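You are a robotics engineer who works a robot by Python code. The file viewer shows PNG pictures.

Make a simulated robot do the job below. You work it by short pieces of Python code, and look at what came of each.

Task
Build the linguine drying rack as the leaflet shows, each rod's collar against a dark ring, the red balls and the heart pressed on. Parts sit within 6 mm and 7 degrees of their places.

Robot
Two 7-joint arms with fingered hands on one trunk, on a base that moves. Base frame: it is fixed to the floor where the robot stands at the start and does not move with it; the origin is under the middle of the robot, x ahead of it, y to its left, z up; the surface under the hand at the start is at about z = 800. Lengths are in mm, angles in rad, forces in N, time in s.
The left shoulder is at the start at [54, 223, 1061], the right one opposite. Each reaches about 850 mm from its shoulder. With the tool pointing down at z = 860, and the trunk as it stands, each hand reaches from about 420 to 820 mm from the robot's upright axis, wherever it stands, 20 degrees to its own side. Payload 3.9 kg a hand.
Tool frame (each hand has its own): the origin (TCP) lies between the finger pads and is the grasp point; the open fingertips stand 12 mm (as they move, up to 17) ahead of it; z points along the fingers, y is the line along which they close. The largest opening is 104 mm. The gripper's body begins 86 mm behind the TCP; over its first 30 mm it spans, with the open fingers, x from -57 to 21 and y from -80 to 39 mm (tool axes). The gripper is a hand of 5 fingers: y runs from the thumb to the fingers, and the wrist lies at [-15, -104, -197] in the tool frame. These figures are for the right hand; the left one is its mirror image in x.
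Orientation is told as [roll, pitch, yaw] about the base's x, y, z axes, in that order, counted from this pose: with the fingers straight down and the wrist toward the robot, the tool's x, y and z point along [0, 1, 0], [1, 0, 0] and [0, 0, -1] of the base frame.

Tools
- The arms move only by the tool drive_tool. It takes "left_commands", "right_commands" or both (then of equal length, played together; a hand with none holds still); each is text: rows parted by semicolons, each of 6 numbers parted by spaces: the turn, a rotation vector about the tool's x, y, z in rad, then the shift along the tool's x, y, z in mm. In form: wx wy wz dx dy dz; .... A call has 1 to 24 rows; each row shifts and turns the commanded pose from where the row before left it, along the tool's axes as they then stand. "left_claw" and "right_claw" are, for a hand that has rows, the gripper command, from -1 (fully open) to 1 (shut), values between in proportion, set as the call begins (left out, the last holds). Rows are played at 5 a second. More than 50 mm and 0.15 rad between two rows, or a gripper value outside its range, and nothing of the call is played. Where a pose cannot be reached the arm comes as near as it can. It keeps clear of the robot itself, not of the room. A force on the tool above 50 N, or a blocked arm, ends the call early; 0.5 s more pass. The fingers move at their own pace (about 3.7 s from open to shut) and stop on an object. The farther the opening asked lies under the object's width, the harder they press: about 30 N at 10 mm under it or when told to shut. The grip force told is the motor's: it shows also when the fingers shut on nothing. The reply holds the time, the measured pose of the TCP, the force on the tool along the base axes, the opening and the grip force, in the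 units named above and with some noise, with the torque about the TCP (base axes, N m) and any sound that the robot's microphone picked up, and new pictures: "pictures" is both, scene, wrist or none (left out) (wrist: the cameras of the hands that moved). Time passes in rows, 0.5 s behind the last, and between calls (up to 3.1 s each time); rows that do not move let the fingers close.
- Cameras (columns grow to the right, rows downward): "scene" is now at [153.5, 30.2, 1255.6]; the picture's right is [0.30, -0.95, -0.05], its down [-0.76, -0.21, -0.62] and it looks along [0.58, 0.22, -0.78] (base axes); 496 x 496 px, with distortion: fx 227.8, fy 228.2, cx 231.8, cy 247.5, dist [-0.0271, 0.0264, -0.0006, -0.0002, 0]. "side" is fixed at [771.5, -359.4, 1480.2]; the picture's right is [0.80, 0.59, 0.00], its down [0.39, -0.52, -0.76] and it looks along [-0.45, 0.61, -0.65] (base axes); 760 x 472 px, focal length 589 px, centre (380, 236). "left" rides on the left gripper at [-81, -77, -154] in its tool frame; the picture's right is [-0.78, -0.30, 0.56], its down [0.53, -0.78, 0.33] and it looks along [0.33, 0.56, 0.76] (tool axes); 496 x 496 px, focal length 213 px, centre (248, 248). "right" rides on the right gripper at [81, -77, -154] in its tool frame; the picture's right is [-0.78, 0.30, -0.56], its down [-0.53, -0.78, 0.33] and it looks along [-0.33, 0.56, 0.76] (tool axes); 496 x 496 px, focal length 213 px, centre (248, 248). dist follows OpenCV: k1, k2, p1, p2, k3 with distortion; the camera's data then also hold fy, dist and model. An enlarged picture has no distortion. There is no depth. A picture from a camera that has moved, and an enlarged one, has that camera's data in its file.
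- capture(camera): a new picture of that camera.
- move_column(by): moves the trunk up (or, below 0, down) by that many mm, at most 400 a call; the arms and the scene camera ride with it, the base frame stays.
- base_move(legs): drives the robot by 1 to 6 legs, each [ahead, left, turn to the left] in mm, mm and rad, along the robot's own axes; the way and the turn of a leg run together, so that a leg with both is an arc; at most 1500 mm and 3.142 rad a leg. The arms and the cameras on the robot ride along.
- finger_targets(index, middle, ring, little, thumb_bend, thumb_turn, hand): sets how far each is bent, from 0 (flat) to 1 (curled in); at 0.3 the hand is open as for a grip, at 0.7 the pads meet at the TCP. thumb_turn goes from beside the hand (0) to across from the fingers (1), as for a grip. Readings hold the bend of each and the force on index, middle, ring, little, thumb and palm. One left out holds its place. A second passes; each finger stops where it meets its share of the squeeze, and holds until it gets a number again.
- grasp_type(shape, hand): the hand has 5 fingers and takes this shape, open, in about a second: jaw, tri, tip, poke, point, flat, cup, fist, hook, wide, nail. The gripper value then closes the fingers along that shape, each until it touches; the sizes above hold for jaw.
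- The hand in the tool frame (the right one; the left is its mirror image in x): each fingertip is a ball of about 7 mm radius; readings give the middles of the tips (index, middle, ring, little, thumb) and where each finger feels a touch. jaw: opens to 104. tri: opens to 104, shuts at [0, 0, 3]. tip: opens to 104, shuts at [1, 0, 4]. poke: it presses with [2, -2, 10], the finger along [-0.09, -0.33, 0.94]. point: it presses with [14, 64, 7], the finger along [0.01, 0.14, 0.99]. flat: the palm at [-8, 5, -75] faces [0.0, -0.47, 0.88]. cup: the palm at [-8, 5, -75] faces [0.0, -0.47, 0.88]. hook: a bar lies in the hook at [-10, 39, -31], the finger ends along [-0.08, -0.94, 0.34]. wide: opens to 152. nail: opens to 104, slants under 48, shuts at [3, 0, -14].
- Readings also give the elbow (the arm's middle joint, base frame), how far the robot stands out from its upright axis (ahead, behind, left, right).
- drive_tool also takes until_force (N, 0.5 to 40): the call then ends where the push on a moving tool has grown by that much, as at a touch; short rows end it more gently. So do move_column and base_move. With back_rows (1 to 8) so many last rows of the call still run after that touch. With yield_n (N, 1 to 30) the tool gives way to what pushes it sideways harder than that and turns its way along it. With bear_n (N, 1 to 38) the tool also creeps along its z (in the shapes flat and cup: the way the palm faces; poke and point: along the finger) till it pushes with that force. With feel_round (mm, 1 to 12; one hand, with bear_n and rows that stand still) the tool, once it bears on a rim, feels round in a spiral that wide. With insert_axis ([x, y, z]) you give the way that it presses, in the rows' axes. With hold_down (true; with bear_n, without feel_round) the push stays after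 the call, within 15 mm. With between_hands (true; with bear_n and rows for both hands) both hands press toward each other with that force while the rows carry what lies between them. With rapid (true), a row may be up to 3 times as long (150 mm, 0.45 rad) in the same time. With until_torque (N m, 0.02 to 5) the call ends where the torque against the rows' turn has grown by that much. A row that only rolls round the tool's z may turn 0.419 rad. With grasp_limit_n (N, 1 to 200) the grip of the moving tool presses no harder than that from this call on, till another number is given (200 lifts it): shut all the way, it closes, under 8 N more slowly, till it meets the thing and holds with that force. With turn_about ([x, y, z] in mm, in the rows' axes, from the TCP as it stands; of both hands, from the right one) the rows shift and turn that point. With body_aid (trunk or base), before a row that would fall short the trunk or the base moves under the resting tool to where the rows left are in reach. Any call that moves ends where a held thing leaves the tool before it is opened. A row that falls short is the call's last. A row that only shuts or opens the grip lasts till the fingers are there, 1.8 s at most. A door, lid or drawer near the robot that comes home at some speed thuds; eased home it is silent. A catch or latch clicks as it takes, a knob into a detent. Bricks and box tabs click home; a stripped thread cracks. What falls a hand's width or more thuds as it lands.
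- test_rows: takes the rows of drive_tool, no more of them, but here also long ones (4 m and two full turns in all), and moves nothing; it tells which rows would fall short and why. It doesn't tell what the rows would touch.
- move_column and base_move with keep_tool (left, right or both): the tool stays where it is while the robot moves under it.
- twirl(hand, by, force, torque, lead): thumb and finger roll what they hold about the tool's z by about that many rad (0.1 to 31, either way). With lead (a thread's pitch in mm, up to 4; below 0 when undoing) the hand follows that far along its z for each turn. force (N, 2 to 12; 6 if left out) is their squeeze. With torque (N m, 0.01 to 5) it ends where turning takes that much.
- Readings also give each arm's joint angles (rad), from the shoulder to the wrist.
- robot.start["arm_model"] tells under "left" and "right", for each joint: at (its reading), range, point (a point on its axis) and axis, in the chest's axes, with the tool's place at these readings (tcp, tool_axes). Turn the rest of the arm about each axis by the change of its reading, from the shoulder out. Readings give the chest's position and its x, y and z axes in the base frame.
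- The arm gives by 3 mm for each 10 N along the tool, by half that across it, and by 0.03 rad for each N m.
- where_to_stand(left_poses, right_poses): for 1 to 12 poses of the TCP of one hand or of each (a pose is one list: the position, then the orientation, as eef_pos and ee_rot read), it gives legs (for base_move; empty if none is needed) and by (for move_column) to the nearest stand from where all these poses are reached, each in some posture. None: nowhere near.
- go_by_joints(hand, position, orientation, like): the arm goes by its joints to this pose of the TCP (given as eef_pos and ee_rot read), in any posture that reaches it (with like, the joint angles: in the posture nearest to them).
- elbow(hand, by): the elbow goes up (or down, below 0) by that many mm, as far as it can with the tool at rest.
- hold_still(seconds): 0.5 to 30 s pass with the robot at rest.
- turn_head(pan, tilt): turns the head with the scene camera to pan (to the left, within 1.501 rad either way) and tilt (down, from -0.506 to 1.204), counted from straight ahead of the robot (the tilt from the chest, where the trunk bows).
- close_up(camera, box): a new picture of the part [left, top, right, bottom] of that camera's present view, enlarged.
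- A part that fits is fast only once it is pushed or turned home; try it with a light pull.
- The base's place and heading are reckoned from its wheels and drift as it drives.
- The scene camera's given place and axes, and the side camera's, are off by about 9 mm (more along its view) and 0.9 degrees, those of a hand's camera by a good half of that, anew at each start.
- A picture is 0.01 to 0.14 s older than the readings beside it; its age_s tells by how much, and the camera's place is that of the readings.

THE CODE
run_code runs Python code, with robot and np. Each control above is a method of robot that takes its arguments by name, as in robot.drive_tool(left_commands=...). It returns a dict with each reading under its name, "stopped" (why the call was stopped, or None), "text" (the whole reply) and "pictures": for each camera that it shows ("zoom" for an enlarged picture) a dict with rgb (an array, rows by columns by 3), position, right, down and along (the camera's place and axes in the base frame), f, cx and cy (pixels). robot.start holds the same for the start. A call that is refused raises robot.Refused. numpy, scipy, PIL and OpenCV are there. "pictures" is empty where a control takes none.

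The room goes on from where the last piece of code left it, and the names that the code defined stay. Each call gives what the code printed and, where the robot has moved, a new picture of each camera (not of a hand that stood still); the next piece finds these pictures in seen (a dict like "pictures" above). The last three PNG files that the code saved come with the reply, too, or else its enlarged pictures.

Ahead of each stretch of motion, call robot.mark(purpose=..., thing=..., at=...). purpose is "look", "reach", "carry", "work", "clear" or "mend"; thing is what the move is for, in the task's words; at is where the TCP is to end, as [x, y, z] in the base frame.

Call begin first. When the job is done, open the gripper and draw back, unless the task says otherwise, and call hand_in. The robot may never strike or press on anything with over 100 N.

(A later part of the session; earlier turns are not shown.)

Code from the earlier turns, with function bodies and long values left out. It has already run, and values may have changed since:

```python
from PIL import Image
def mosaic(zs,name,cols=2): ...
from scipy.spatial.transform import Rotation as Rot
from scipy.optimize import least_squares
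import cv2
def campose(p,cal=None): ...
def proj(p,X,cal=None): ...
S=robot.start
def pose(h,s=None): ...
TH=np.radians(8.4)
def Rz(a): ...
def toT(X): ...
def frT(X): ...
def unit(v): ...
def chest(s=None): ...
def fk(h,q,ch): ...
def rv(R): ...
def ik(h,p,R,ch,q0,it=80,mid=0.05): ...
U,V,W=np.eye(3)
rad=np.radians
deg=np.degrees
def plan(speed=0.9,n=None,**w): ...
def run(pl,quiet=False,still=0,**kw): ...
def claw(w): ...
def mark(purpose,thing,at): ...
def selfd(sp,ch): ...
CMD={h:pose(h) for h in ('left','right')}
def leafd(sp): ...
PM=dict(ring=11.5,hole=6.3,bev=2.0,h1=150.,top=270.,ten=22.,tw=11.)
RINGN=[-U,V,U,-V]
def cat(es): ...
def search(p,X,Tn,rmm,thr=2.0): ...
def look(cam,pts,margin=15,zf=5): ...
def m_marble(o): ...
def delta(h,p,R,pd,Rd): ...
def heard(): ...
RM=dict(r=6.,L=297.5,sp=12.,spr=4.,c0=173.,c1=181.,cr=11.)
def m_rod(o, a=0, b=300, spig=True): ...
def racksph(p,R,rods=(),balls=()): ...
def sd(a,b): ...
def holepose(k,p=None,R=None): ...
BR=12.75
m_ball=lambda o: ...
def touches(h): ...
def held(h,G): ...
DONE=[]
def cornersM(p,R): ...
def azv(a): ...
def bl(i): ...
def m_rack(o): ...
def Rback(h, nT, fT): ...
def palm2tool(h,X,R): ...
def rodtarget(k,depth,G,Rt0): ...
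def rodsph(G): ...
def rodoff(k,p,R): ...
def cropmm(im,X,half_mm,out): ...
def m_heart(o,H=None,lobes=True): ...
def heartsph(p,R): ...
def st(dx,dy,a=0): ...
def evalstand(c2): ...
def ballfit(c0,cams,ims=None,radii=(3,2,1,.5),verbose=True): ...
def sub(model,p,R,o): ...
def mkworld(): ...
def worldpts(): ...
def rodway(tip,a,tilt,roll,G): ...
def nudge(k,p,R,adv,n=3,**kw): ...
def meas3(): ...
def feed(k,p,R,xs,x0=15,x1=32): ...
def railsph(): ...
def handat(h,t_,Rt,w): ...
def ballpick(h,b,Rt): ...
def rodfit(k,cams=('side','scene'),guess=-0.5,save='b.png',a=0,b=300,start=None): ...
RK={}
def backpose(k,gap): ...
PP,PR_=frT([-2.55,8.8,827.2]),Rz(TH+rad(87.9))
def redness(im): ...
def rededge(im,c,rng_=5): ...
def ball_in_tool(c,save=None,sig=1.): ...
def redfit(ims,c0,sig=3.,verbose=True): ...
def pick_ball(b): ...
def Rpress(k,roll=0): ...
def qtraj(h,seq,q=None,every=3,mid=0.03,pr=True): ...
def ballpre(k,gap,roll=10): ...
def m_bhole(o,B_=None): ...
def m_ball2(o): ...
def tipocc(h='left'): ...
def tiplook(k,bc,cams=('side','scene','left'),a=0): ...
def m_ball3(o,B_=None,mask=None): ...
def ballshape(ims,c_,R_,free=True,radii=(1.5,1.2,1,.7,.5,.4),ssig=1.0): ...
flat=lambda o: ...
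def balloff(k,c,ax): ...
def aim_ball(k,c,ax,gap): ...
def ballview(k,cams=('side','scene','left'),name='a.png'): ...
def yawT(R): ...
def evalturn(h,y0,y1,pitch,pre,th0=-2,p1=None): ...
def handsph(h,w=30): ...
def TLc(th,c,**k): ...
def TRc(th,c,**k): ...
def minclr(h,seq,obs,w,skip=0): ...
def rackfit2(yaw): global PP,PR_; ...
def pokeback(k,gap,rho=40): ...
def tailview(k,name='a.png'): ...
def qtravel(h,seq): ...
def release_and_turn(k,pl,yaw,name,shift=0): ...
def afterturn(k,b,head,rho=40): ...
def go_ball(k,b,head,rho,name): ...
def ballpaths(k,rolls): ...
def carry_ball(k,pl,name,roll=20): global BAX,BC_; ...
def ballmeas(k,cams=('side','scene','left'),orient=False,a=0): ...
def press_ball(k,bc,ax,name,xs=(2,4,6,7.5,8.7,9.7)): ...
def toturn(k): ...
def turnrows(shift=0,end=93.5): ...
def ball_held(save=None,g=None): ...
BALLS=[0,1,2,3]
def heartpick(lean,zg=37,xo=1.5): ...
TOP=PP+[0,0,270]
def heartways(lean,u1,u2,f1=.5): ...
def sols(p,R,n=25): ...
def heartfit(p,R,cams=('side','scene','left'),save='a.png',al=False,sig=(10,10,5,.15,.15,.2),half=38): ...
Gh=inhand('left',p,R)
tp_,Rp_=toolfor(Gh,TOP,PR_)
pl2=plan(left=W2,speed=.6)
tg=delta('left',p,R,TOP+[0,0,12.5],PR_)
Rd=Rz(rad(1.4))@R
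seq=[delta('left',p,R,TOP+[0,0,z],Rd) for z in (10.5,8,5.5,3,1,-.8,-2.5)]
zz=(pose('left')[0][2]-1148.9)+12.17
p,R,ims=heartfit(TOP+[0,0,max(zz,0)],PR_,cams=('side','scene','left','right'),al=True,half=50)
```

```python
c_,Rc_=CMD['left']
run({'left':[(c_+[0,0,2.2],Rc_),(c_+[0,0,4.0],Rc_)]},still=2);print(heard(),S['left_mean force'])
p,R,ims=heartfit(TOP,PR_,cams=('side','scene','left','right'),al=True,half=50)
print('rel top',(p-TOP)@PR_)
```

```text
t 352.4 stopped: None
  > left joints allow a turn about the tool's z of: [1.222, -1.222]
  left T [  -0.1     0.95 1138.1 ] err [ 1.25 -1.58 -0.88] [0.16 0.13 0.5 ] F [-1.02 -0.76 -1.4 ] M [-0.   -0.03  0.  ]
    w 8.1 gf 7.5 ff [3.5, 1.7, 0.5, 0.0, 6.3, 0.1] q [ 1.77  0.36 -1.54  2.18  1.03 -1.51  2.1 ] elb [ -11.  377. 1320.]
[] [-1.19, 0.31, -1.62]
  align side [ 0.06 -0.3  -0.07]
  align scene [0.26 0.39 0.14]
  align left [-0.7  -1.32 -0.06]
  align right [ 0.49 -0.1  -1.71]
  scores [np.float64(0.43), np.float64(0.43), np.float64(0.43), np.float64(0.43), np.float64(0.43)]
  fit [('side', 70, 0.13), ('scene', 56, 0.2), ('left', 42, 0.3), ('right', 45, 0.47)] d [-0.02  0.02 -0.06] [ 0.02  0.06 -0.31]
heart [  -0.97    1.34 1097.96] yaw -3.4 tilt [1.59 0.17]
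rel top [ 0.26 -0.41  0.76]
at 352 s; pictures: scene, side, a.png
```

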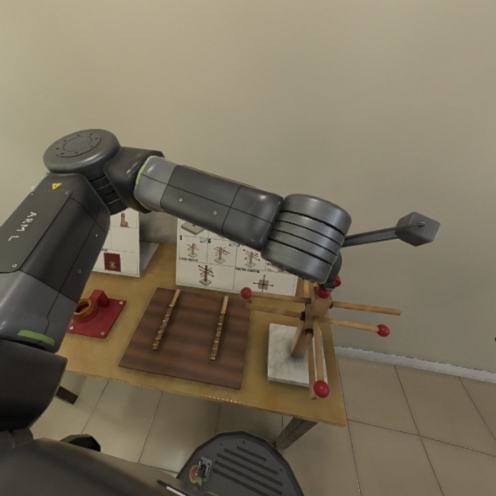

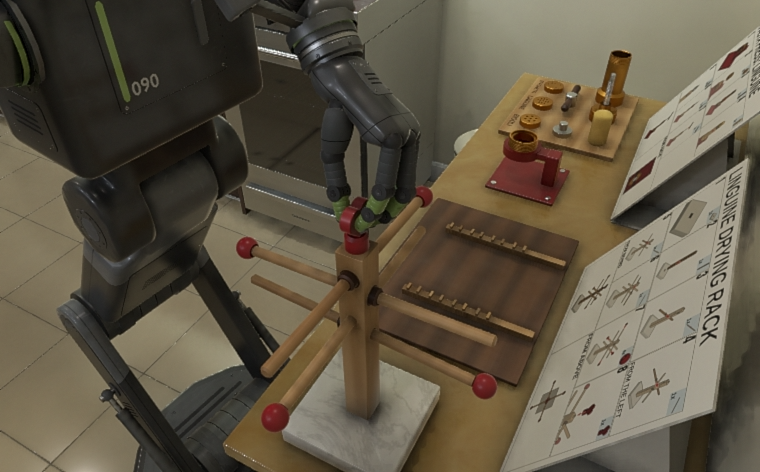

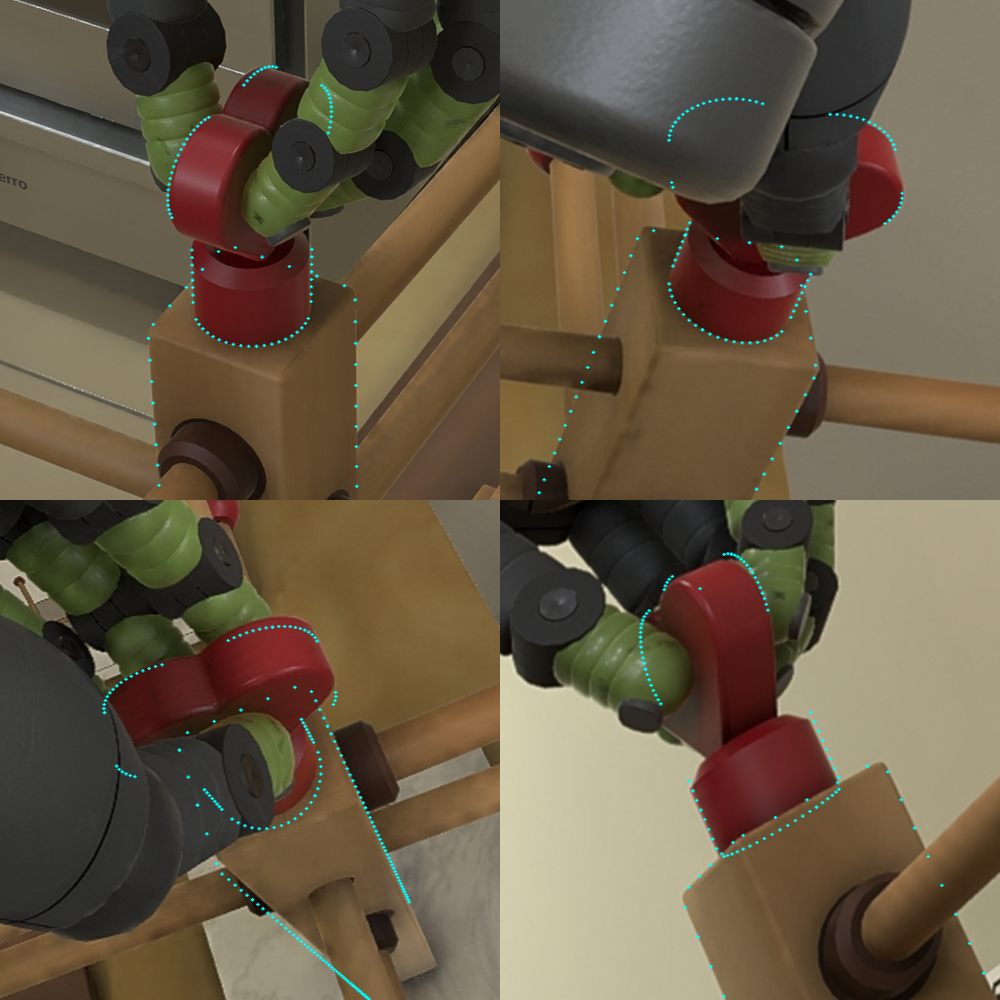

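```python
c_,Rc_=CMD['left']
mark('clear','heart',frT([-30,150,1215]))
run({'left':[CMD['left']]},left_claw=claw(36),grasp_limit_n=30);touches('left')
for k in range(4):
    rodfit(k,save='r%d.png'%k)
ii=[np.array(Image.open('r%d.png'%k).resize((750,500))) for k in range(4)]
mosaic(ii,'a.png',2)
import os
for k in range(4): os.remove('r%d.png'%k)
```

```text
t 354.0 stopped: None
  > left joints allow a turn about the tool's z of: [1.222, -1.222]
  left T [   0.3    1.6 1139.3] err [ 1.65 -0.93  0.32] [0.05 0.13 0.5 ] F [ 0.4  -0.06 -0.4 ] M [ 0.01 -0.01  0.02]
    w 34.6 gf 0.0 ff [0.0, 0.1, 0.0, 0.0, 0.0, 0.1] q [ 1.77  0.36 -1.54  2.18  1.03 -1.51  2.1 ] elb [  -8.  378. 1318.]
[[-5.8, 25.1, 4.1], [11.0, 24.5, 4.7], [27.3, 24.8, 0.1], [43.1, 26.8, -12.6], [0.9, -26.8, 2.8]] []
  scores [np.float64(0.49), np.float64(0.49), np.float64(0.09)]
  fit [('side', 123, 0.07), ('scene', 80, 0.12)] d [-0.05  0.08 -0.01] [-0.02 -0.01  0.  ]
rod tip depth 165.1 side -4.05 up -4.03 | at mouth side -0.01 up 1.41 | angle side -1.40 up -1.89
  scores [np.float64(0.6), np.float64(0.6), np.float64(0.15)]
  fit [('side', 115, 0.11), ('scene', 143, 0.1)] d [0.01 0.01 0.09] [-0.  0.  0.]
rod tip depth 165.6 side -3.52 up -3.33 | at mouth side 0.76 up 1.92 | angle side -1.48 up -1.81
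  scores [np.float64(0.5), np.float64(0.5), np.float64(0.37)]
  fit [('side', 132, 0.12), ('scene', 57, 0.07)] d [ 0.02  0.03 -0.01] [-0.03  0.02 -0.  ]
rod tip depth 163.8 side -1.99 up -4.08 | at mouth side 0.45 up 1.00 | angle side -0.85 up -1.78
  scores [np.float64(0.6), np.float64(0.6), np.float64(0.6)]
  fit [('side', 118, 0.08), ('scene', 125, 0.08)] d [0.01 0.   0.03] [-0.  0. -0.]
rod tip depth 164.1 side -3.02 up -3.85 | at mouth side -0.36 up 1.44 | angle side -0.93 up -1.84
at 354 s; pictures: scene, left, side, a.png
```

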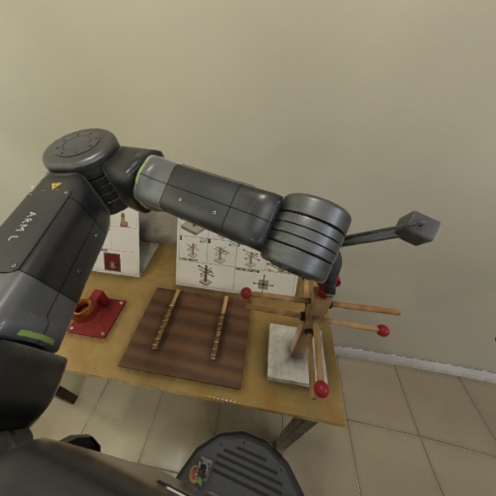

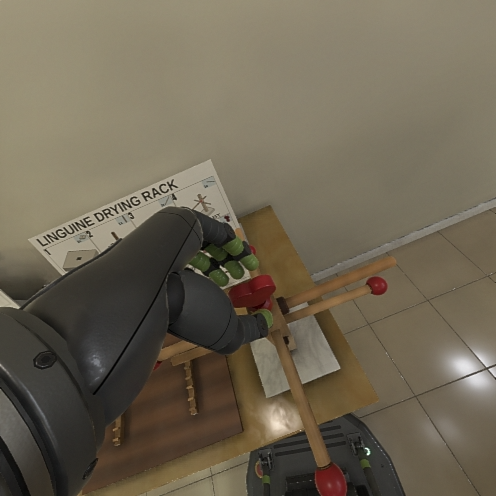

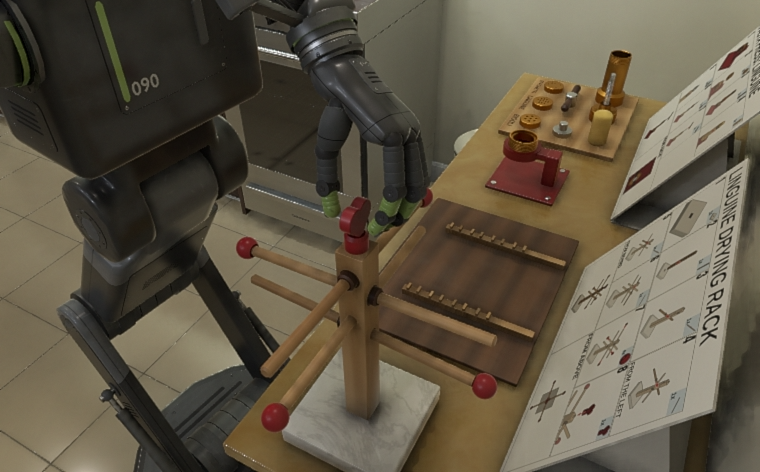

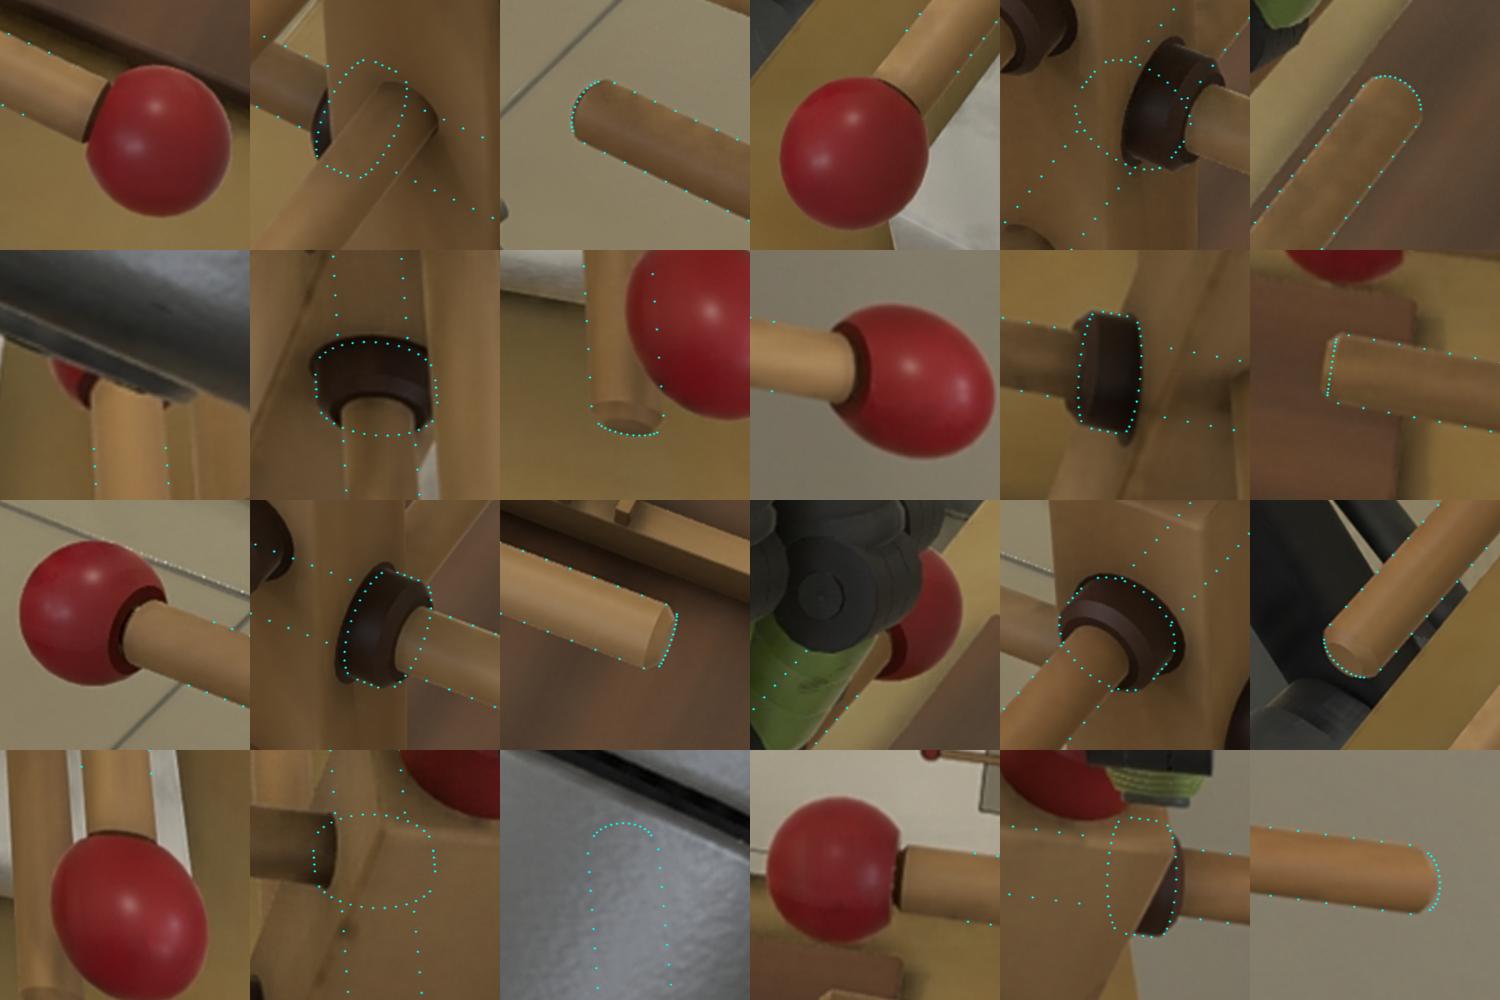

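```python
print(RINGN,toT(PP),yawT(PR_))
```

```text
[array([-1., -0., -0.]), array([0., 1., 0.]), array([1., 0., 0.]), array([-0., -1., -0.])] [ -1.22   1.74 827.2 ] -0.032192703732300564
at 354 s; pictures: none, as the robot has not moved
```

```python
print(BR,RM)
def allims(cams=('side','scene','left','right')):
    pts=np.vstack([cornersM(PP,PR_),racksph(PP,PR_,DONE,BALLS)[:,:3],TOP+[0,0,50]])
    return [look(c,pts,18,{'side':3.5,'scene':5,'left':3,'right':3}[c]) for c in cams]
AI=allims()
for im in AI: print(im['cam'],im['rgb'].shape)
mosaic([cv2.resize(im['rgb'],None,fx=750/max(im['rgb'].shape),fy=750/max(im['rgb'].shape),interpolation=cv2.INTER_AREA) for im in AI],'a.png',2)
```

```text
12.75 {'r': 5.9, 'L': 297.6, 'sp': 12.0, 'spr': 4.0, 'c0': 165.6, 'c1': 171.8, 'cr': 10.0}
side (1078, 1067, 3)
scene (848, 919, 3)
left (872, 899, 3)
right (569, 896, 3)
at 354 s; pictures: a.png
```

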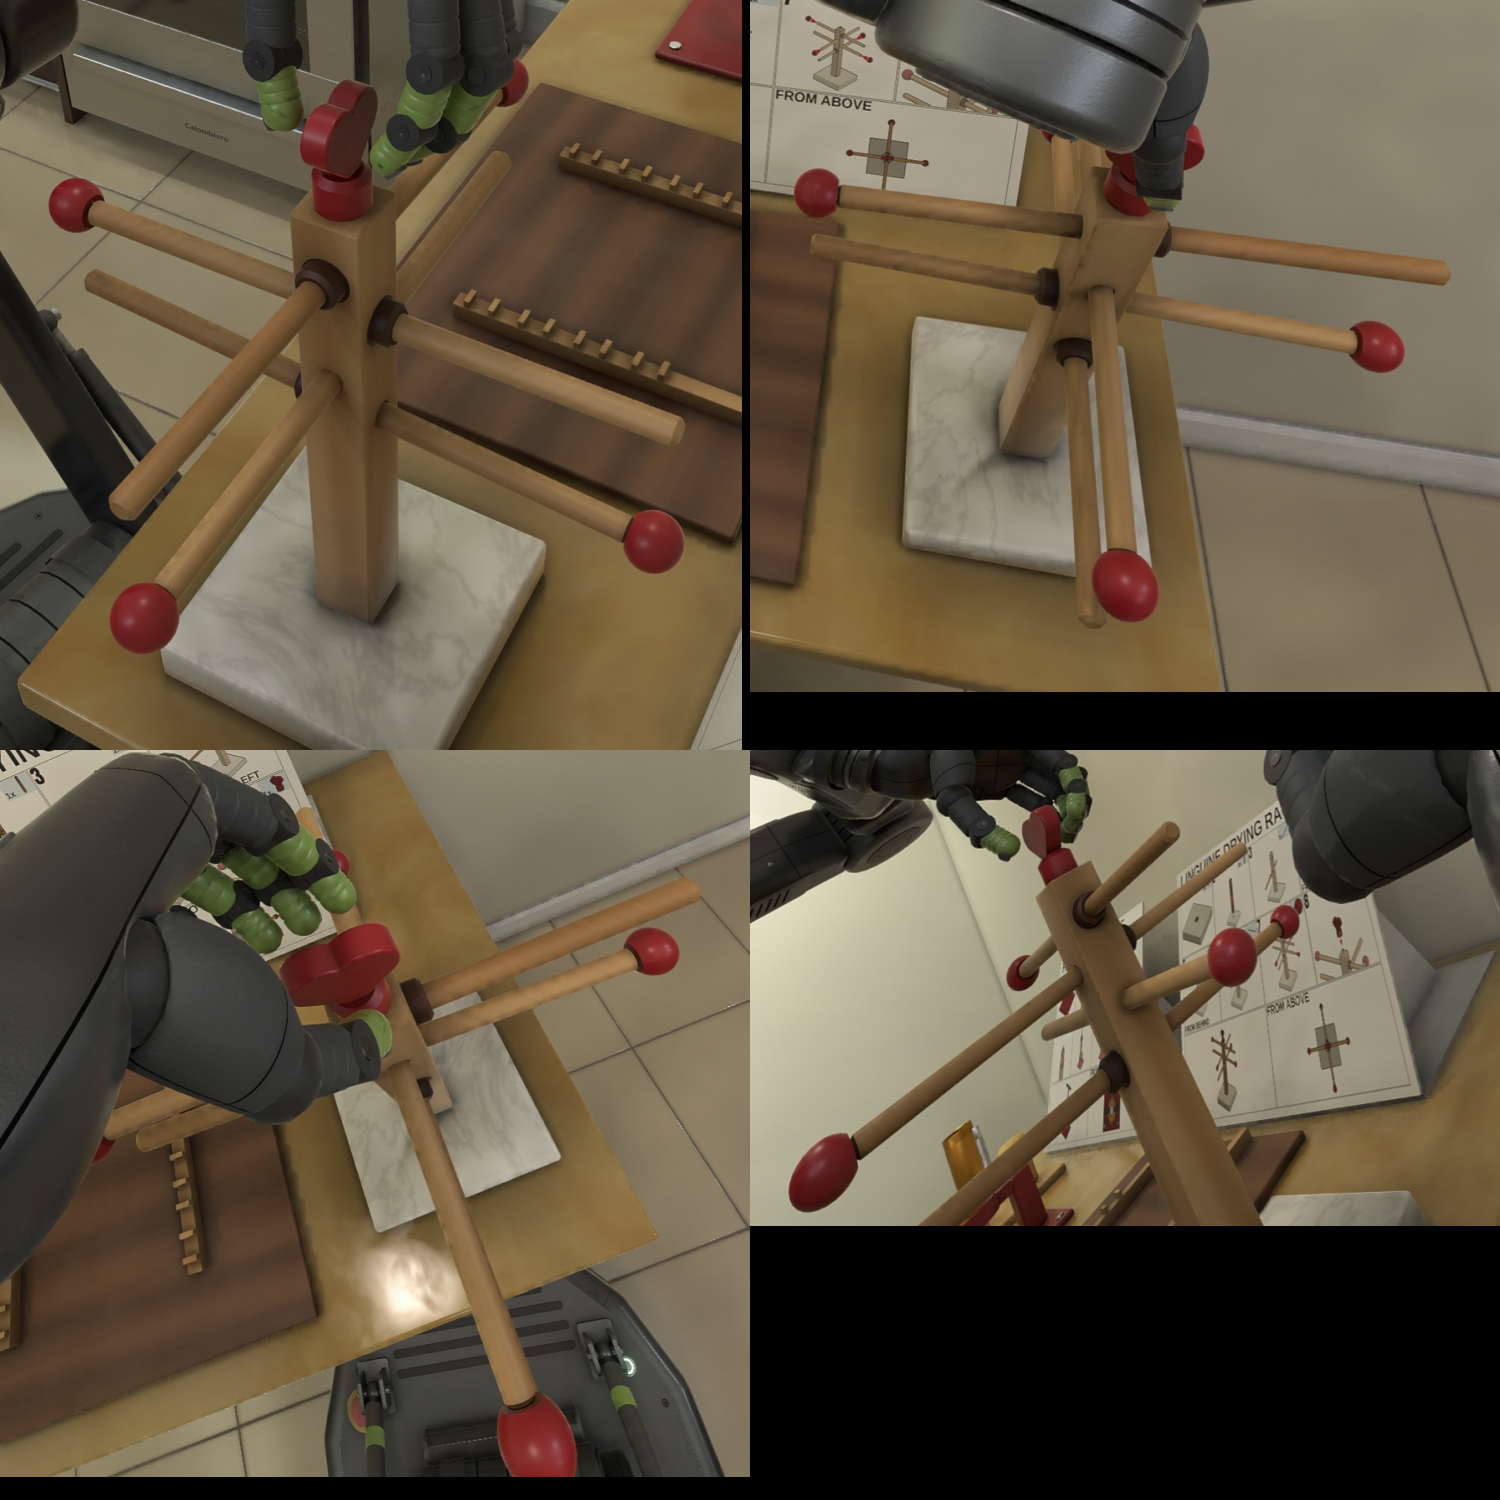

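```python
def bundle(ims,parts,radii=(3,2,1.2,.8,.8)):
    # parts: name -> [model,p,R,sig]
    names=list(parts);nP=len(names);xc=np.zeros((len(ims),6));xp=np.zeros((nP,6));C0=PP+[0,0,150]
    sigc=np.array([{'side':[.3,.3,.3,.002,.002,.002]}.get(im['cam'],[2,2,2,.004,.004,.004]) for im in ims]);sigp=np.array([parts[n][3] for n in names],float)
    def P_(i,x): m,p,R,_=parts[names[i]];return p+R@x[:3],R@Rot.from_rotvec(x[3:]).as_matrix()
    def C_(x,X): return C0+(X-C0)@Rot.from_rotvec(x[3:]).as_matrix().T+x[:3]
    def occs(skip):
        o=[]
        for i,n in enumerate(names):
            if n==skip: continue
            p,R=P_(i,xp[i])
            if n=='post': o+=[np.r_[p+R@[a,b,z],10.5] for z in np.arange(8,265,8) for a in (-8,8) for b in (-8,8)]
            elif n[:3]=='rod': o+=[np.r_[p-R[:,2]*a,7] for a in np.arange(10,295,5)]+[np.r_[p-R[:,2]*169,11.5]]
            elif n[:4]=='ball': o+=[np.r_[p,14]]
            elif n=='heart': o+=list(heartsph(p,R))
        return np.array(o)
    for rmm in radii:
        dat=[]
        for j,im in enumerate(ims):
            o0=im['occ']
            for i,n in enumerate(names):
                p,R=P_(i,xp[i]);es=parts[n][0]((campose(im)[0]-p)@R)
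                if not es: continue
                P,Tn=cat(es);im['occ']=np.vstack([o0,occs(n)])
                ok,u,nn,sc=search(im,C_(xc[j],p+P@R.T),Tn@R.T,rmm)
                if ok.any(): dat.append((j,i,P[ok],u[ok],nn[ok],sc[ok]))
            im['occ']=o0
        def rs(x):
            a=x[:len(ims)*6].reshape(-1,6);b=x[len(ims)*6:].reshape(-1,6);PRs=[P_(i,b[i]) for i in range(nP)]
            return [((proj(ims[j],C_(a[j],PRs[i][0]+P@PRs[i][1].T))-u)*nn).sum(1)/sc for j,i,P,u,nn,sc in dat]
        fs=max(.15,rmm/4);sg=np.r_[sigc.ravel(),sigp.ravel()]
        def rr(x):
            e=np.concatenate(rs(x));return np.r_[np.sign(e)*fs*np.sqrt(np.log1p((e/fs)**2)),x/sg*.3]
        x=least_squares(rr,np.r_[xc.ravel(),xp.ravel()],x_scale=np.tile([1,1,1,.01,.01,.01],len(ims)+nP),max_nfev=8).x
        xc=x[:len(ims)*6].reshape(-1,6);xp=x[len(ims)*6:].reshape(-1,6)
    E=rs(x)
    for i,n in enumerate(names): print(n,[(ims[d_[0]]['cam'],len(e),round(float(np.median(np.abs(e))),2)) for d_,e in zip(dat,E) if d_[1]==i])
    print('cams',np.c_[xc[:,:3],deg(xc[:,3:])].round(2))
    return {n:P_(i,xp[i]) for i,n in enumerate(names)}
RF=[rodfit(k,save=None) for k in range(4)]
parts={'marble':[m_marble,PP,PR_,(3,3,.3,1e-3,1e-3,.1)],'post':[m_rack,PP,PR_,(3,3,2,.03,.03,.1)],'heart':[m_heart,TOP,Rz(rad(1))@PR_,(3,3,3,.03,.03,.2)]}
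for k in range(4):
    parts['rod%d'%k]=[lambda o:m_rod(o,25,300),*RF[k],(4,4,4,.05,.05,1e-4)]
    parts['ball%d'%k]=[m_ball,RF[k][0]-RF[k][1][:,2]*1.0,np.eye(3),(5,5,5,1e-4,1e-4,1e-4)]
import time;t0=time.time()
BA=bundle(AI,parts);print(time.time()-t0)
def report(BA):
    pm,Rm=BA['marble'];pp,Rp=BA['post'];print('marble',toT(pm),yawT(Rm),'post in marble',(pp-pm)@Rm,deg(rv(Rm.T@Rp)))
    for nm,(p0,R0) in (('marble',BA['marble']),('post',BA['post'])):
        print('relative to',nm,' heart',((BA['heart'][0]-p0)@R0-[0,0,270]).round(1),deg(rv(R0.T@BA['heart'][1])).round(1))
        for k in range(4):
            m,d_=holepose(k,p0,R0);s=np.cross(R0[:,2],d_);B=np.c_[d_,s,R0[:,2]];pr,Rr_=BA['rod%d'%k];b=(BA['ball%d'%k][0]-m)@B
            print('  ',k,'rod mid',((pr-Rr_[:,2]*150-m)@B-[16,0,0]).round(1),'ang',deg(Rr_[:,2]@B)[1:].round(2),'ball',b.round(1),'radial %.1f'%np.linalg.norm(b[1:]),'ball in rod',((BA['ball%d'%k][0]-pr)@B).round(1))
report(BA)
```

```text
scores [np.float64(0.49), np.float64(0.49), np.float64(0.08)]
  fit [('side', 122, 0.07), ('scene', 78, 0.12)] d [-0.13  0.19  0.  ] [-0.04 -0.03  0.  ]
rod tip depth 165.0 side -4.27 up -3.60 | at mouth side -0.06 up 1.60 | angle side -1.46 up -1.80
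  scores [np.float64(0.6), np.float64(0.6), np.float64(0.16)]
  fit [('side', 115, 0.1), ('scene', 142, 0.1)] d [0.01 0.   0.07] [ 0.  0. -0.]
rod tip depth 165.5 side -3.55 up -3.34 | at mouth side 0.72 up 1.93 | angle side -1.48 up -1.82
  scores [np.float64(0.5), np.float64(0.5), np.float64(0.37)]
  fit [('side', 133, 0.12), ('scene', 56, 0.07)] d [ 0.02  0.02 -0.01] [-0.02  0.02 -0.  ]
rod tip depth 163.8 side -1.97 up -4.05 | at mouth side 0.46 up 1.01 | angle side -0.85 up -1.77
  scores [np.float64(0.6), np.float64(0.6), np.float64(0.6)]
  fit [('side', 118, 0.08), ('scene', 125, 0.08)] d [ 0.   -0.    0.02] [ 0.  0. -0.]
rod tip depth 164.1 side -3.01 up -3.86 | at mouth side -0.35 up 1.42 | angle side -0.93 up -1.84
marble [('side', 44, 0.02), ('scene', 45, 0.02), ('left', 67, 0.04), ('right', 33, 0.03)]
post [('side', 73, 0.09), ('scene', 54, 0.1), ('left', 32, 0.14), ('right', 72, 0.08)]
heart [('side', 72, 0.11), ('scene', 4, 0.06), ('left', 34, 0.06), ('right', 54, 0.14)]
rod0 [('side', 119, 0.07), ('scene', 70, 0.1), ('left', 39, 0.1), ('right', 86, 0.19)]
ball0 [('side', 33, 0.12), ('left', 15, 0.06), ('right', 32, 0.28)]
rod1 [('side', 115, 0.13), ('scene', 140, 0.1), ('left', 54, 0.06), ('right', 103, 0.13)]
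ball1 [('side', 33, 0.04), ('scene', 32, 0.11), ('left', 30, 0.1), ('right', 40, 0.08)]
rod2 [('side', 133, 0.1), ('scene', 54, 0.07), ('left', 75, 0.11), ('right', 136, 0.11)]
ball2 [('side', 32, 0.02), ('scene', 33, 0.14), ('left', 20, 0.28), ('right', 33, 0.08)]
rod3 [('side', 114, 0.08), ('scene', 123, 0.05), ('left', 92, 0.11), ('right', 123, 0.16)]
ball3 [('side', 19, 0.05), ('scene', 33, 0.12), ('right', 32, 0.23)]
cams [[-0.11  0.04 -0.05  0.01 -0.03 -0.01]
 [ 1.8  -0.07 -0.31  0.02  0.04  0.06]
 [ 1.18 -1.62 -0.75 -0.08 -0.05  0.03]
 [ 0.68  1.03 -1.51 -0.04  0.11 -0.03]]
6.074641466140747
marble [ -1.44   1.85 827.15] 0.10080837837850445 post in marble [ 0.09 -0.07 -0.12] [0.01 0.01 0.36]
relative to marble  heart [ 0.4 -0.1 -0.4] [ 0.2 -0.1  0.5]
   0 rod mid [-1.6 -0.  -0. ] ang [-1.59 -1.82] ball [163.3  -3.8  -5.1] radial 6.3 ball in rod [-1.   0.4 -0.2]
   1 rod mid [-2.3  0.1 -0. ] ang [-1.61 -1.86] ball [163.4  -4.1  -5.1] radial 6.5 ball in rod [-0.2  0.1 -0.2]
   2 rod mid [-1.3  0.  -0.2] ang [-1.05 -1.86] ball [163.3  -2.7  -5. ] radial 5.7 ball in rod [-1.2 -0.   0. ]
   3 rod mid [-1.6 -0.2 -0.2] ang [-1.07 -1.84] ball [163.1  -3.1  -5. ] radial 5.9 ball in rod [-1.2 -0.1  0.1]
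relative to post  heart [ 0.2  0.  -0.2] [ 0.1 -0.1  0.2]
   0 rod mid [-1.7  0.1  0.1] ang [-1.95 -1.81] ball [163.2  -4.6  -4.9] radial 6.7 ball in rod [-1.   0.4 -0.2]
   1 rod mid [-2.4 -0.1  0.1] ang [-1.97 -1.85] ball [163.3  -5.2  -4.9] radial 7.1 ball in rod [-0.2  0.1 -0.2]
   2 rod mid [-1.2 -0.1 -0. ] ang [-1.41 -1.87] ball [163.5  -3.8  -4.9] radial 6.2 ball in rod [-1.2 -0.   0. ]
   3 rod mid [-1.5 -0.  -0.1] ang [-1.43 -1.86] ball [163.2  -3.8  -4.9] radial 6.2 ball in rod [-1.2 -0.   0.1]
at 354 s; pictures: 2137_zoom.png, 2139_zoom.png, 2140_zoom.png
```

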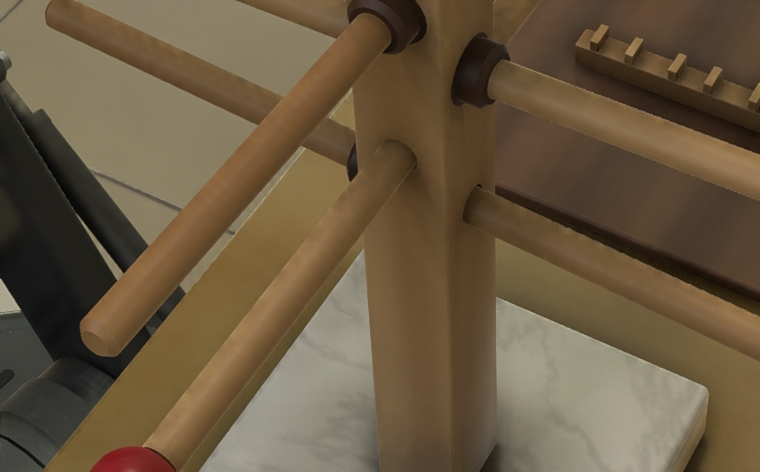

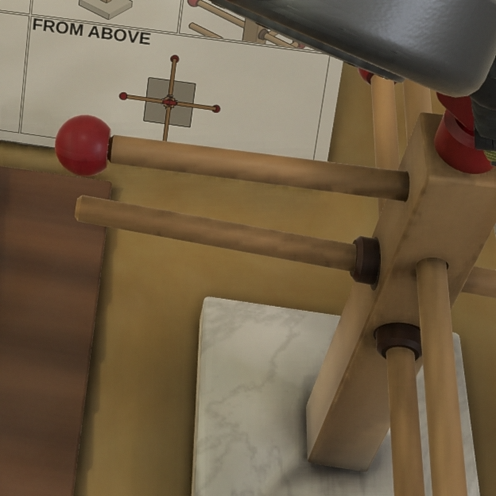

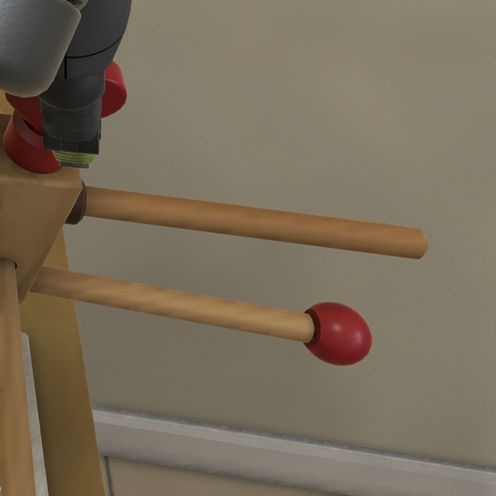

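```python
print(PM)
for k in RK: print(k,toT(RK[k][0]),deg(RK[k][1][:,2]@Rz(TH)))
pp,Rp=BA['post']
def rectify(im,c,ex,ey,half,n=700):
    g=np.linspace(-half,half,n);X=c+g[None,:,None]*ex+g[:,None,None]*ey
    u=proj(im,X.reshape(-1,3)).reshape(n,n,2).astype('float32')-.5
    return cv2.remap(im['rgb'],u[...,0],u[...,1],cv2.INTER_CUBIC)
pm,Rm=BA['marble'];out=[]
for cam in ('side','scene','left'):
    for z in (0,270):
        im=look(cam,pm+[0,0,z],28,6);r=rectify(im,pm+[0,0,z],-Rm[:,1],-Rm[:,0],25,500)
        r=np.clip(r*1.5,0,255).astype('uint8')
        for a in (-16,16):
            x=int((a+25)*10)
            for y in range(0,500,12): r[y,x]=(0,255,255);r[x,y]=(0,255,255)
        out.append(r)
mosaic([out[i] for i in (0,2,4,1,3,5)],'a.png',3)
```

```text
{'ring': 11.5, 'hole': 6.3, 'bev': 2.0, 'h1': 150.0, 'top': 270.0, 'ten': 22.0, 'tw': 11.0}
0 [  7.1  156.69 977.59] [ 3.61 57.18 -0.09]
1 [  -5.83  151.64 1008.01] [-1.05 57.29  0.05]
2 [   0.72  150.75 1037.52] [ 1.71 57.27  0.01]
3 [   3.15  149.52 1067.53] [ 1.53 57.28 -0.12]
at 354 s; pictures: a.png
```

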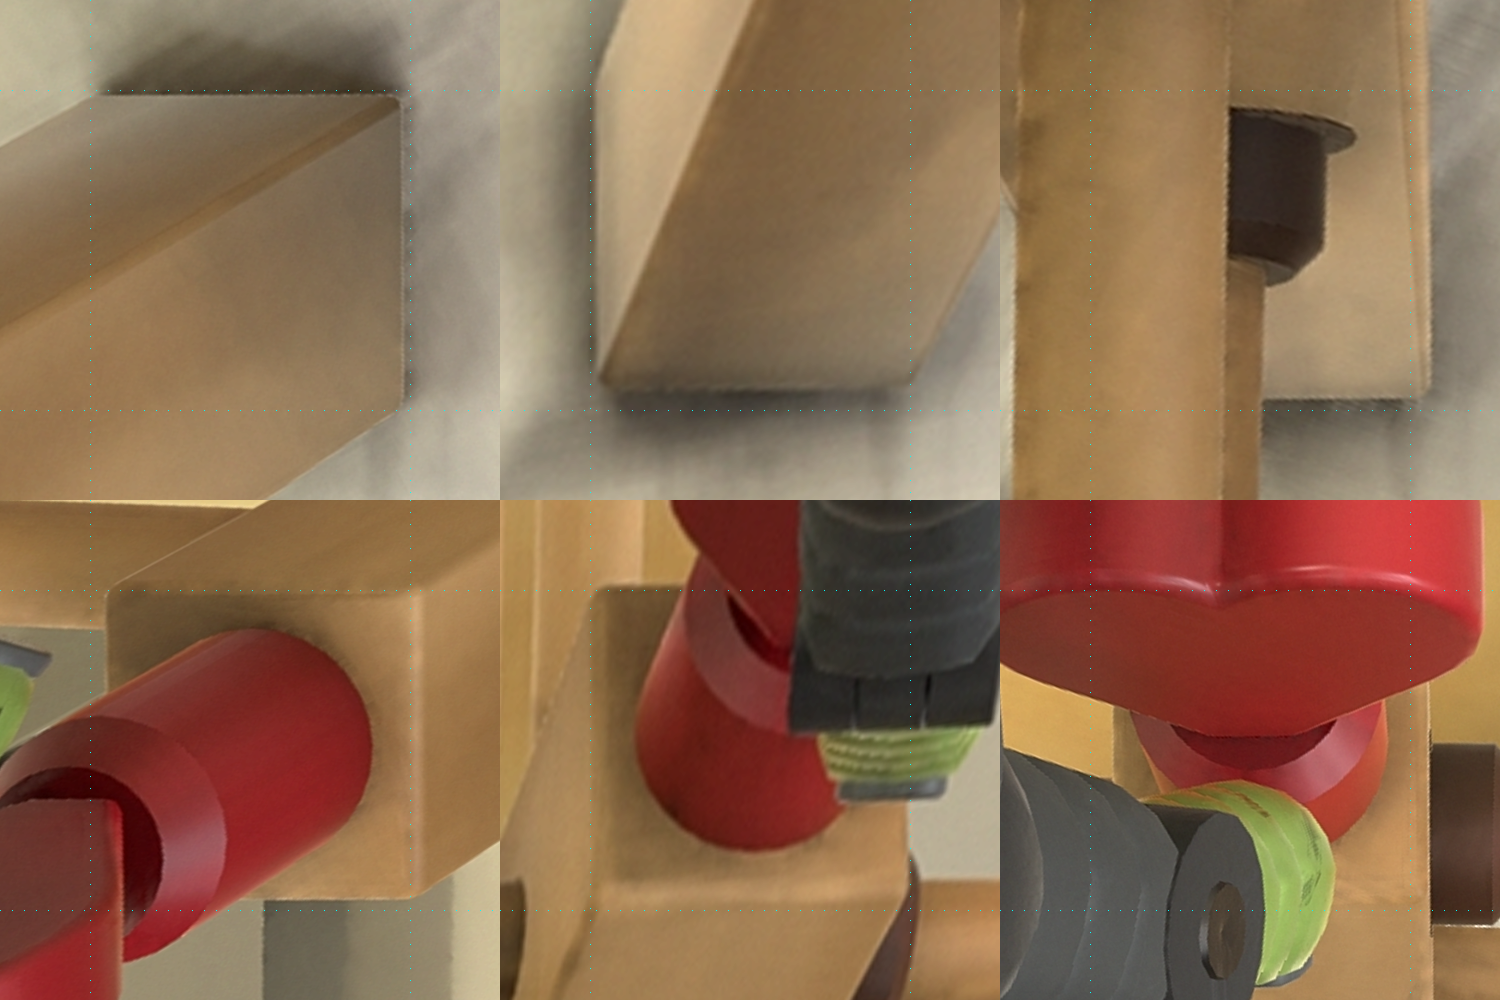

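```python
cr,Rr=CMD['right'];FD=unit([-.09,-.33,.94]);TIP=np.array([2.1,.8,2.2])
print((Rz(TH).T@Rr).round(2),'finger',(Rr@FD@Rz(TH)).round(2),S['right_fingertips'])
a=look('scene',cr,70,5);b=look('right',cr,50,3)
mosaic([a,b],'a.png',2)
```

```text
[[-0.66  0.71  0.22]
 [-0.07 -0.35  0.93]
 [ 0.74  0.61  0.28]] finger [ 0.03  1.   -0.  ] [[2.1, 0.8, 2.2], [-9.2, -4.5, -46.5], [-24.7, -6.9, -55.7], [-37.7, -8.6, -60.6], [6.4, -2.6, -41.5]]
at 354 s; pictures: a.png
```

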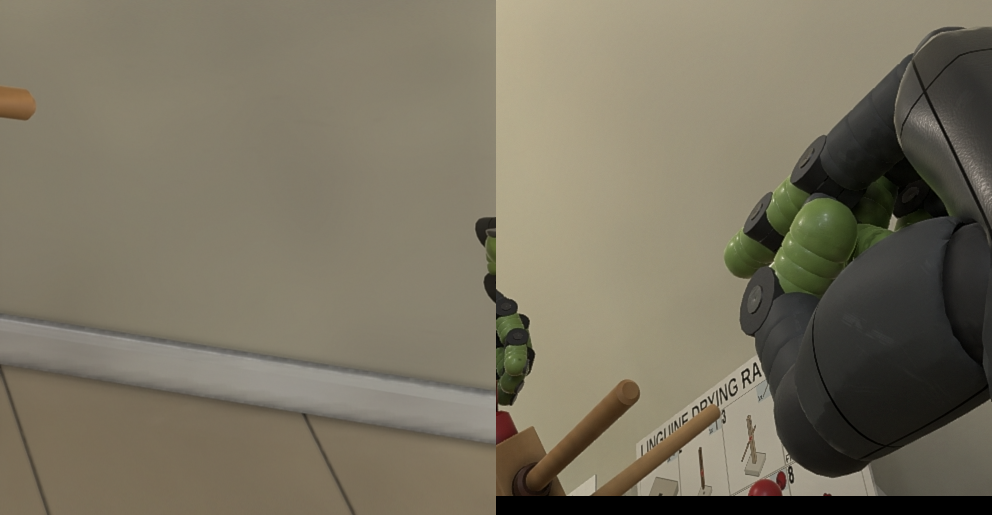

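```python
pm,Rm=BA['marble']
def pokesph(h):
    s=[(-15,-104,-197,58),(-15,-72,-154,42),(-15,-52,-127,40),(-15,-30,-100,33),(-33,0,-75,24),(0,0,-75,24),(8,-35,-75,22),(5,-28,-50,13),(6,-14,-40,10),(6,-3,-41,9),(86,-86,-166,26),(50,-80,-160,14),(55,-100,-185,12),(13,25,-62,13),(7,30,-28,11),(4,16,-10,10)]
    for x,dz in ((-9,0),(-26,-5),(-43,-14)): s+=[(x,25,-62,13),(x,22,-28+dz,12),(x,2,-26+dz,11),(x,-5,-46+dz,9)]
    s+=[(2.1,.8,2.2,7)]
    s=np.array(s,float)
    if h=='left': s[:,0]*=-1
    return s
def realsph(BA,skip=()):
    o=[np.r_[pm+[0,0,z],22] for z in np.arange(10,265,15)]+list(heartsph(*BA['heart']))
    for k in range(4):
        if k in skip: continue
        p,R=BA['rod%d'%k];o+=[np.r_[p-R[:,2]*a,6.3] for a in np.arange(10,294,7)]+[np.r_[BA['ball%d'%k][0],13]]
    return np.array(o)
def contact(k,end):
    m,d_=holepose(k,pm,Rm);c=pm+[0,0,150+30*k];s=np.cross(W,d_)
    return (c+d_*147.3-[0,0,5],s,12.75) if end=='ball' else (c-d_*138+[0,0,4.4],-s,5.9)
def pokepose(h,k,end,R,gap=0):
    X,n,r=contact(k,end);tip=TIP*([-1,1,1] if h=='left' else 1);return X-n*(r+7+gap)-R@tip,R
def pokearm(h,q,ch):
    t,R,P,A=fk(h,q,ch);s=pokesph(h)
    return np.vstack([np.c_[t+s[:,:3]@R.T,s[:,3]],np.c_[np.linspace(P[3],P[5],7)[:-1],np.full(6,55)],np.c_[np.linspace(P[2],P[3],4)[1:-1],np.full(2,60)]])
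NT=len(pokesph('left'))-1
OBS=realsph(BA);ch=chest();PD=unit([0,-.55,.83])
opts={'A':('right',[(3,'tail'),(1,'ball')]),'B':('right',[(2,'tail'),(0,'ball')]),'C':('right',[(2,'ball'),(0,'tail')]),'D':('left',[(2,'ball'),(0,'tail')]),'E':('left',[(3,'ball'),(1,'tail')]),'F':('left',[(2,'tail'),(0,'ball')])}
Rs=Rot.random(5000,random_state=1).as_matrix();CAND={}
t0=time.time()
for nm,(h,cs) in opts.items():
    q0=np.array(S[h+'_joint angles']);o=[];n=contact(*cs[0])[1]
    cand=[R for R in Rs if (n@R)@PD>np.cos(rad(55))];cand.sort(key=lambda R:np.linalg.norm(rv(R.T@CMD[h][1])));cnt=0
    for R in cand:
        cl_=1e9
        for k,e in cs:
            t,_=pokepose(h,k,e,R);s=pokesph(h);sp=np.c_[t+s[:,:3]@R.T,s[:,3]]
            cl_=min(cl_,sd(sp,realsph(BA,[k])),sd(np.delete(sp,[15,NT],0),OBS)+5,leafd(sp)-15,(sp[:,2]-sp[:,3]).min()-835)
        if cl_<18: continue
        cnt+=1
        if cnt>90: break
        q=q0;mm=9;se=1e9;ok=True;tr=0
        for k,e in cs:
            q1,er,m,P=ik(h,*pokepose(h,k,e,R),ch,q,50,.03);tr+=np.linalg.norm(q1-q);q=q1;sp=pokearm(h,q,ch);mm=min(mm,m);se=min(se,selfd(sp,ch));ok&=er<1;cl_=min(cl_,sd(sp[NT+1:],OBS))
            if not ok: break
        if ok and mm>.12 and se>20 and cl_>18: o.append((tr,cl_,mm,se,deg(np.linalg.norm(rv(R.T@CMD[h][1]))),R,q))
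    o.sort(key=lambda a:a[0]);CAND[nm]=o;print(nm,len(o),'%.0fs'%(time.time()-t0))
    for a in o[:4]: print('   ',np.round(a[:5],2),'push',(n@a[5]).round(2),'z',(a[5][:,2]@Rz(TH)).round(2),'y',(a[5][:,1]@Rz(TH)).round(2),a[6].round(2))
```

```text
A 1 2s
    [  4.34  24.56   0.19 109.16 123.06] push [ 0.71 -0.3   0.64] z [ 0.64 -0.2  -0.74] y [-0.3  -0.96 -0.  ] [ 1.92  0.19 -2.37  2.24  1.26 -1.72 -2.28]
B 24 5s
    [  1.56  26.06   0.43 207.91  40.92] push [0.06 0.33 0.94] z [-0.23  0.94 -0.26] y [0.75 0.33 0.57] [ 1.2   0.34 -2.11  0.64 -2.43 -1.35 -1.4 ]
    [  1.6   26.03   0.43 212.28  43.1 ] push [0.06 0.34 0.94] z [-0.27  0.94 -0.21] y [0.84 0.34 0.43] [ 1.22  0.36 -2.13  0.69 -2.44 -1.29 -1.24]
    [  1.7   26.65   0.49 243.69  51.43] push [0.06 0.07 1.  ] z [-0.08  1.   -0.06] y [ 1.    0.07 -0.06] [ 1.29  0.6  -2.08  1.22 -2.3  -0.75 -1.03]
    [  1.86  21.28   0.42 253.64  55.24] push [0.24 0.03 0.97] z [-0.05  0.97 -0.24] y [ 1.    0.04 -0.08] [ 1.41  0.64 -2.14  1.36 -2.28 -0.53 -1.11]
C 0 7s
D 2 9s
    [  1.29  20.86   0.18 118.63  67.69] push [-0.68 -0.06  0.73] z [-0.58 -0.73 -0.35] y [ 0.46  0.06 -0.88] [ 0.84  0.61 -1.24  2.24  1.2  -1.22  2.28]
    [ 1.67 27.12  0.12 93.19 81.46] push [-0.47 -0.2   0.86] z [-0.41 -0.86 -0.3 ] y [ 0.27  0.2  -0.94] [ 0.59  0.55 -1.02  2.29  1.09 -1.4   2.56]
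E 86 11s
    [  1.42  18.33   0.42 250.52  84.64] push [ 0.74 -0.12  0.66] z [-0.66 -0.64 -0.4 ] y [ 0.12  0.43 -0.89] [ 1.39  0.73 -1.53  1.64  1.98 -1.51  1.94]
    [  1.56  20.2    0.41 251.49  82.88] push [ 0.64 -0.15  0.75] z [-0.75 -0.6  -0.28] y [ 0.15  0.25 -0.96] [ 1.3   0.72 -1.45  1.56  2.02 -1.53  1.68]
    [  1.62  21.86   0.32 247.64  74.08] push [ 0.39 -0.3   0.87] z [-0.87 -0.34 -0.36] y [ 0.3   0.21 -0.93] [ 1.43  0.6  -1.58  1.47  2.   -1.61  1.44]
    [  1.63  21.41   0.25 244.72  87.55] push [ 0.56 -0.09  0.83] z [-0.82 -0.47 -0.32] y [ 0.08  0.45 -0.89] [ 1.45  0.56 -1.64  1.4   2.1  -1.69  1.72]
F 0 13s
at 354 s; pictures: none, as the robot has not moved
```

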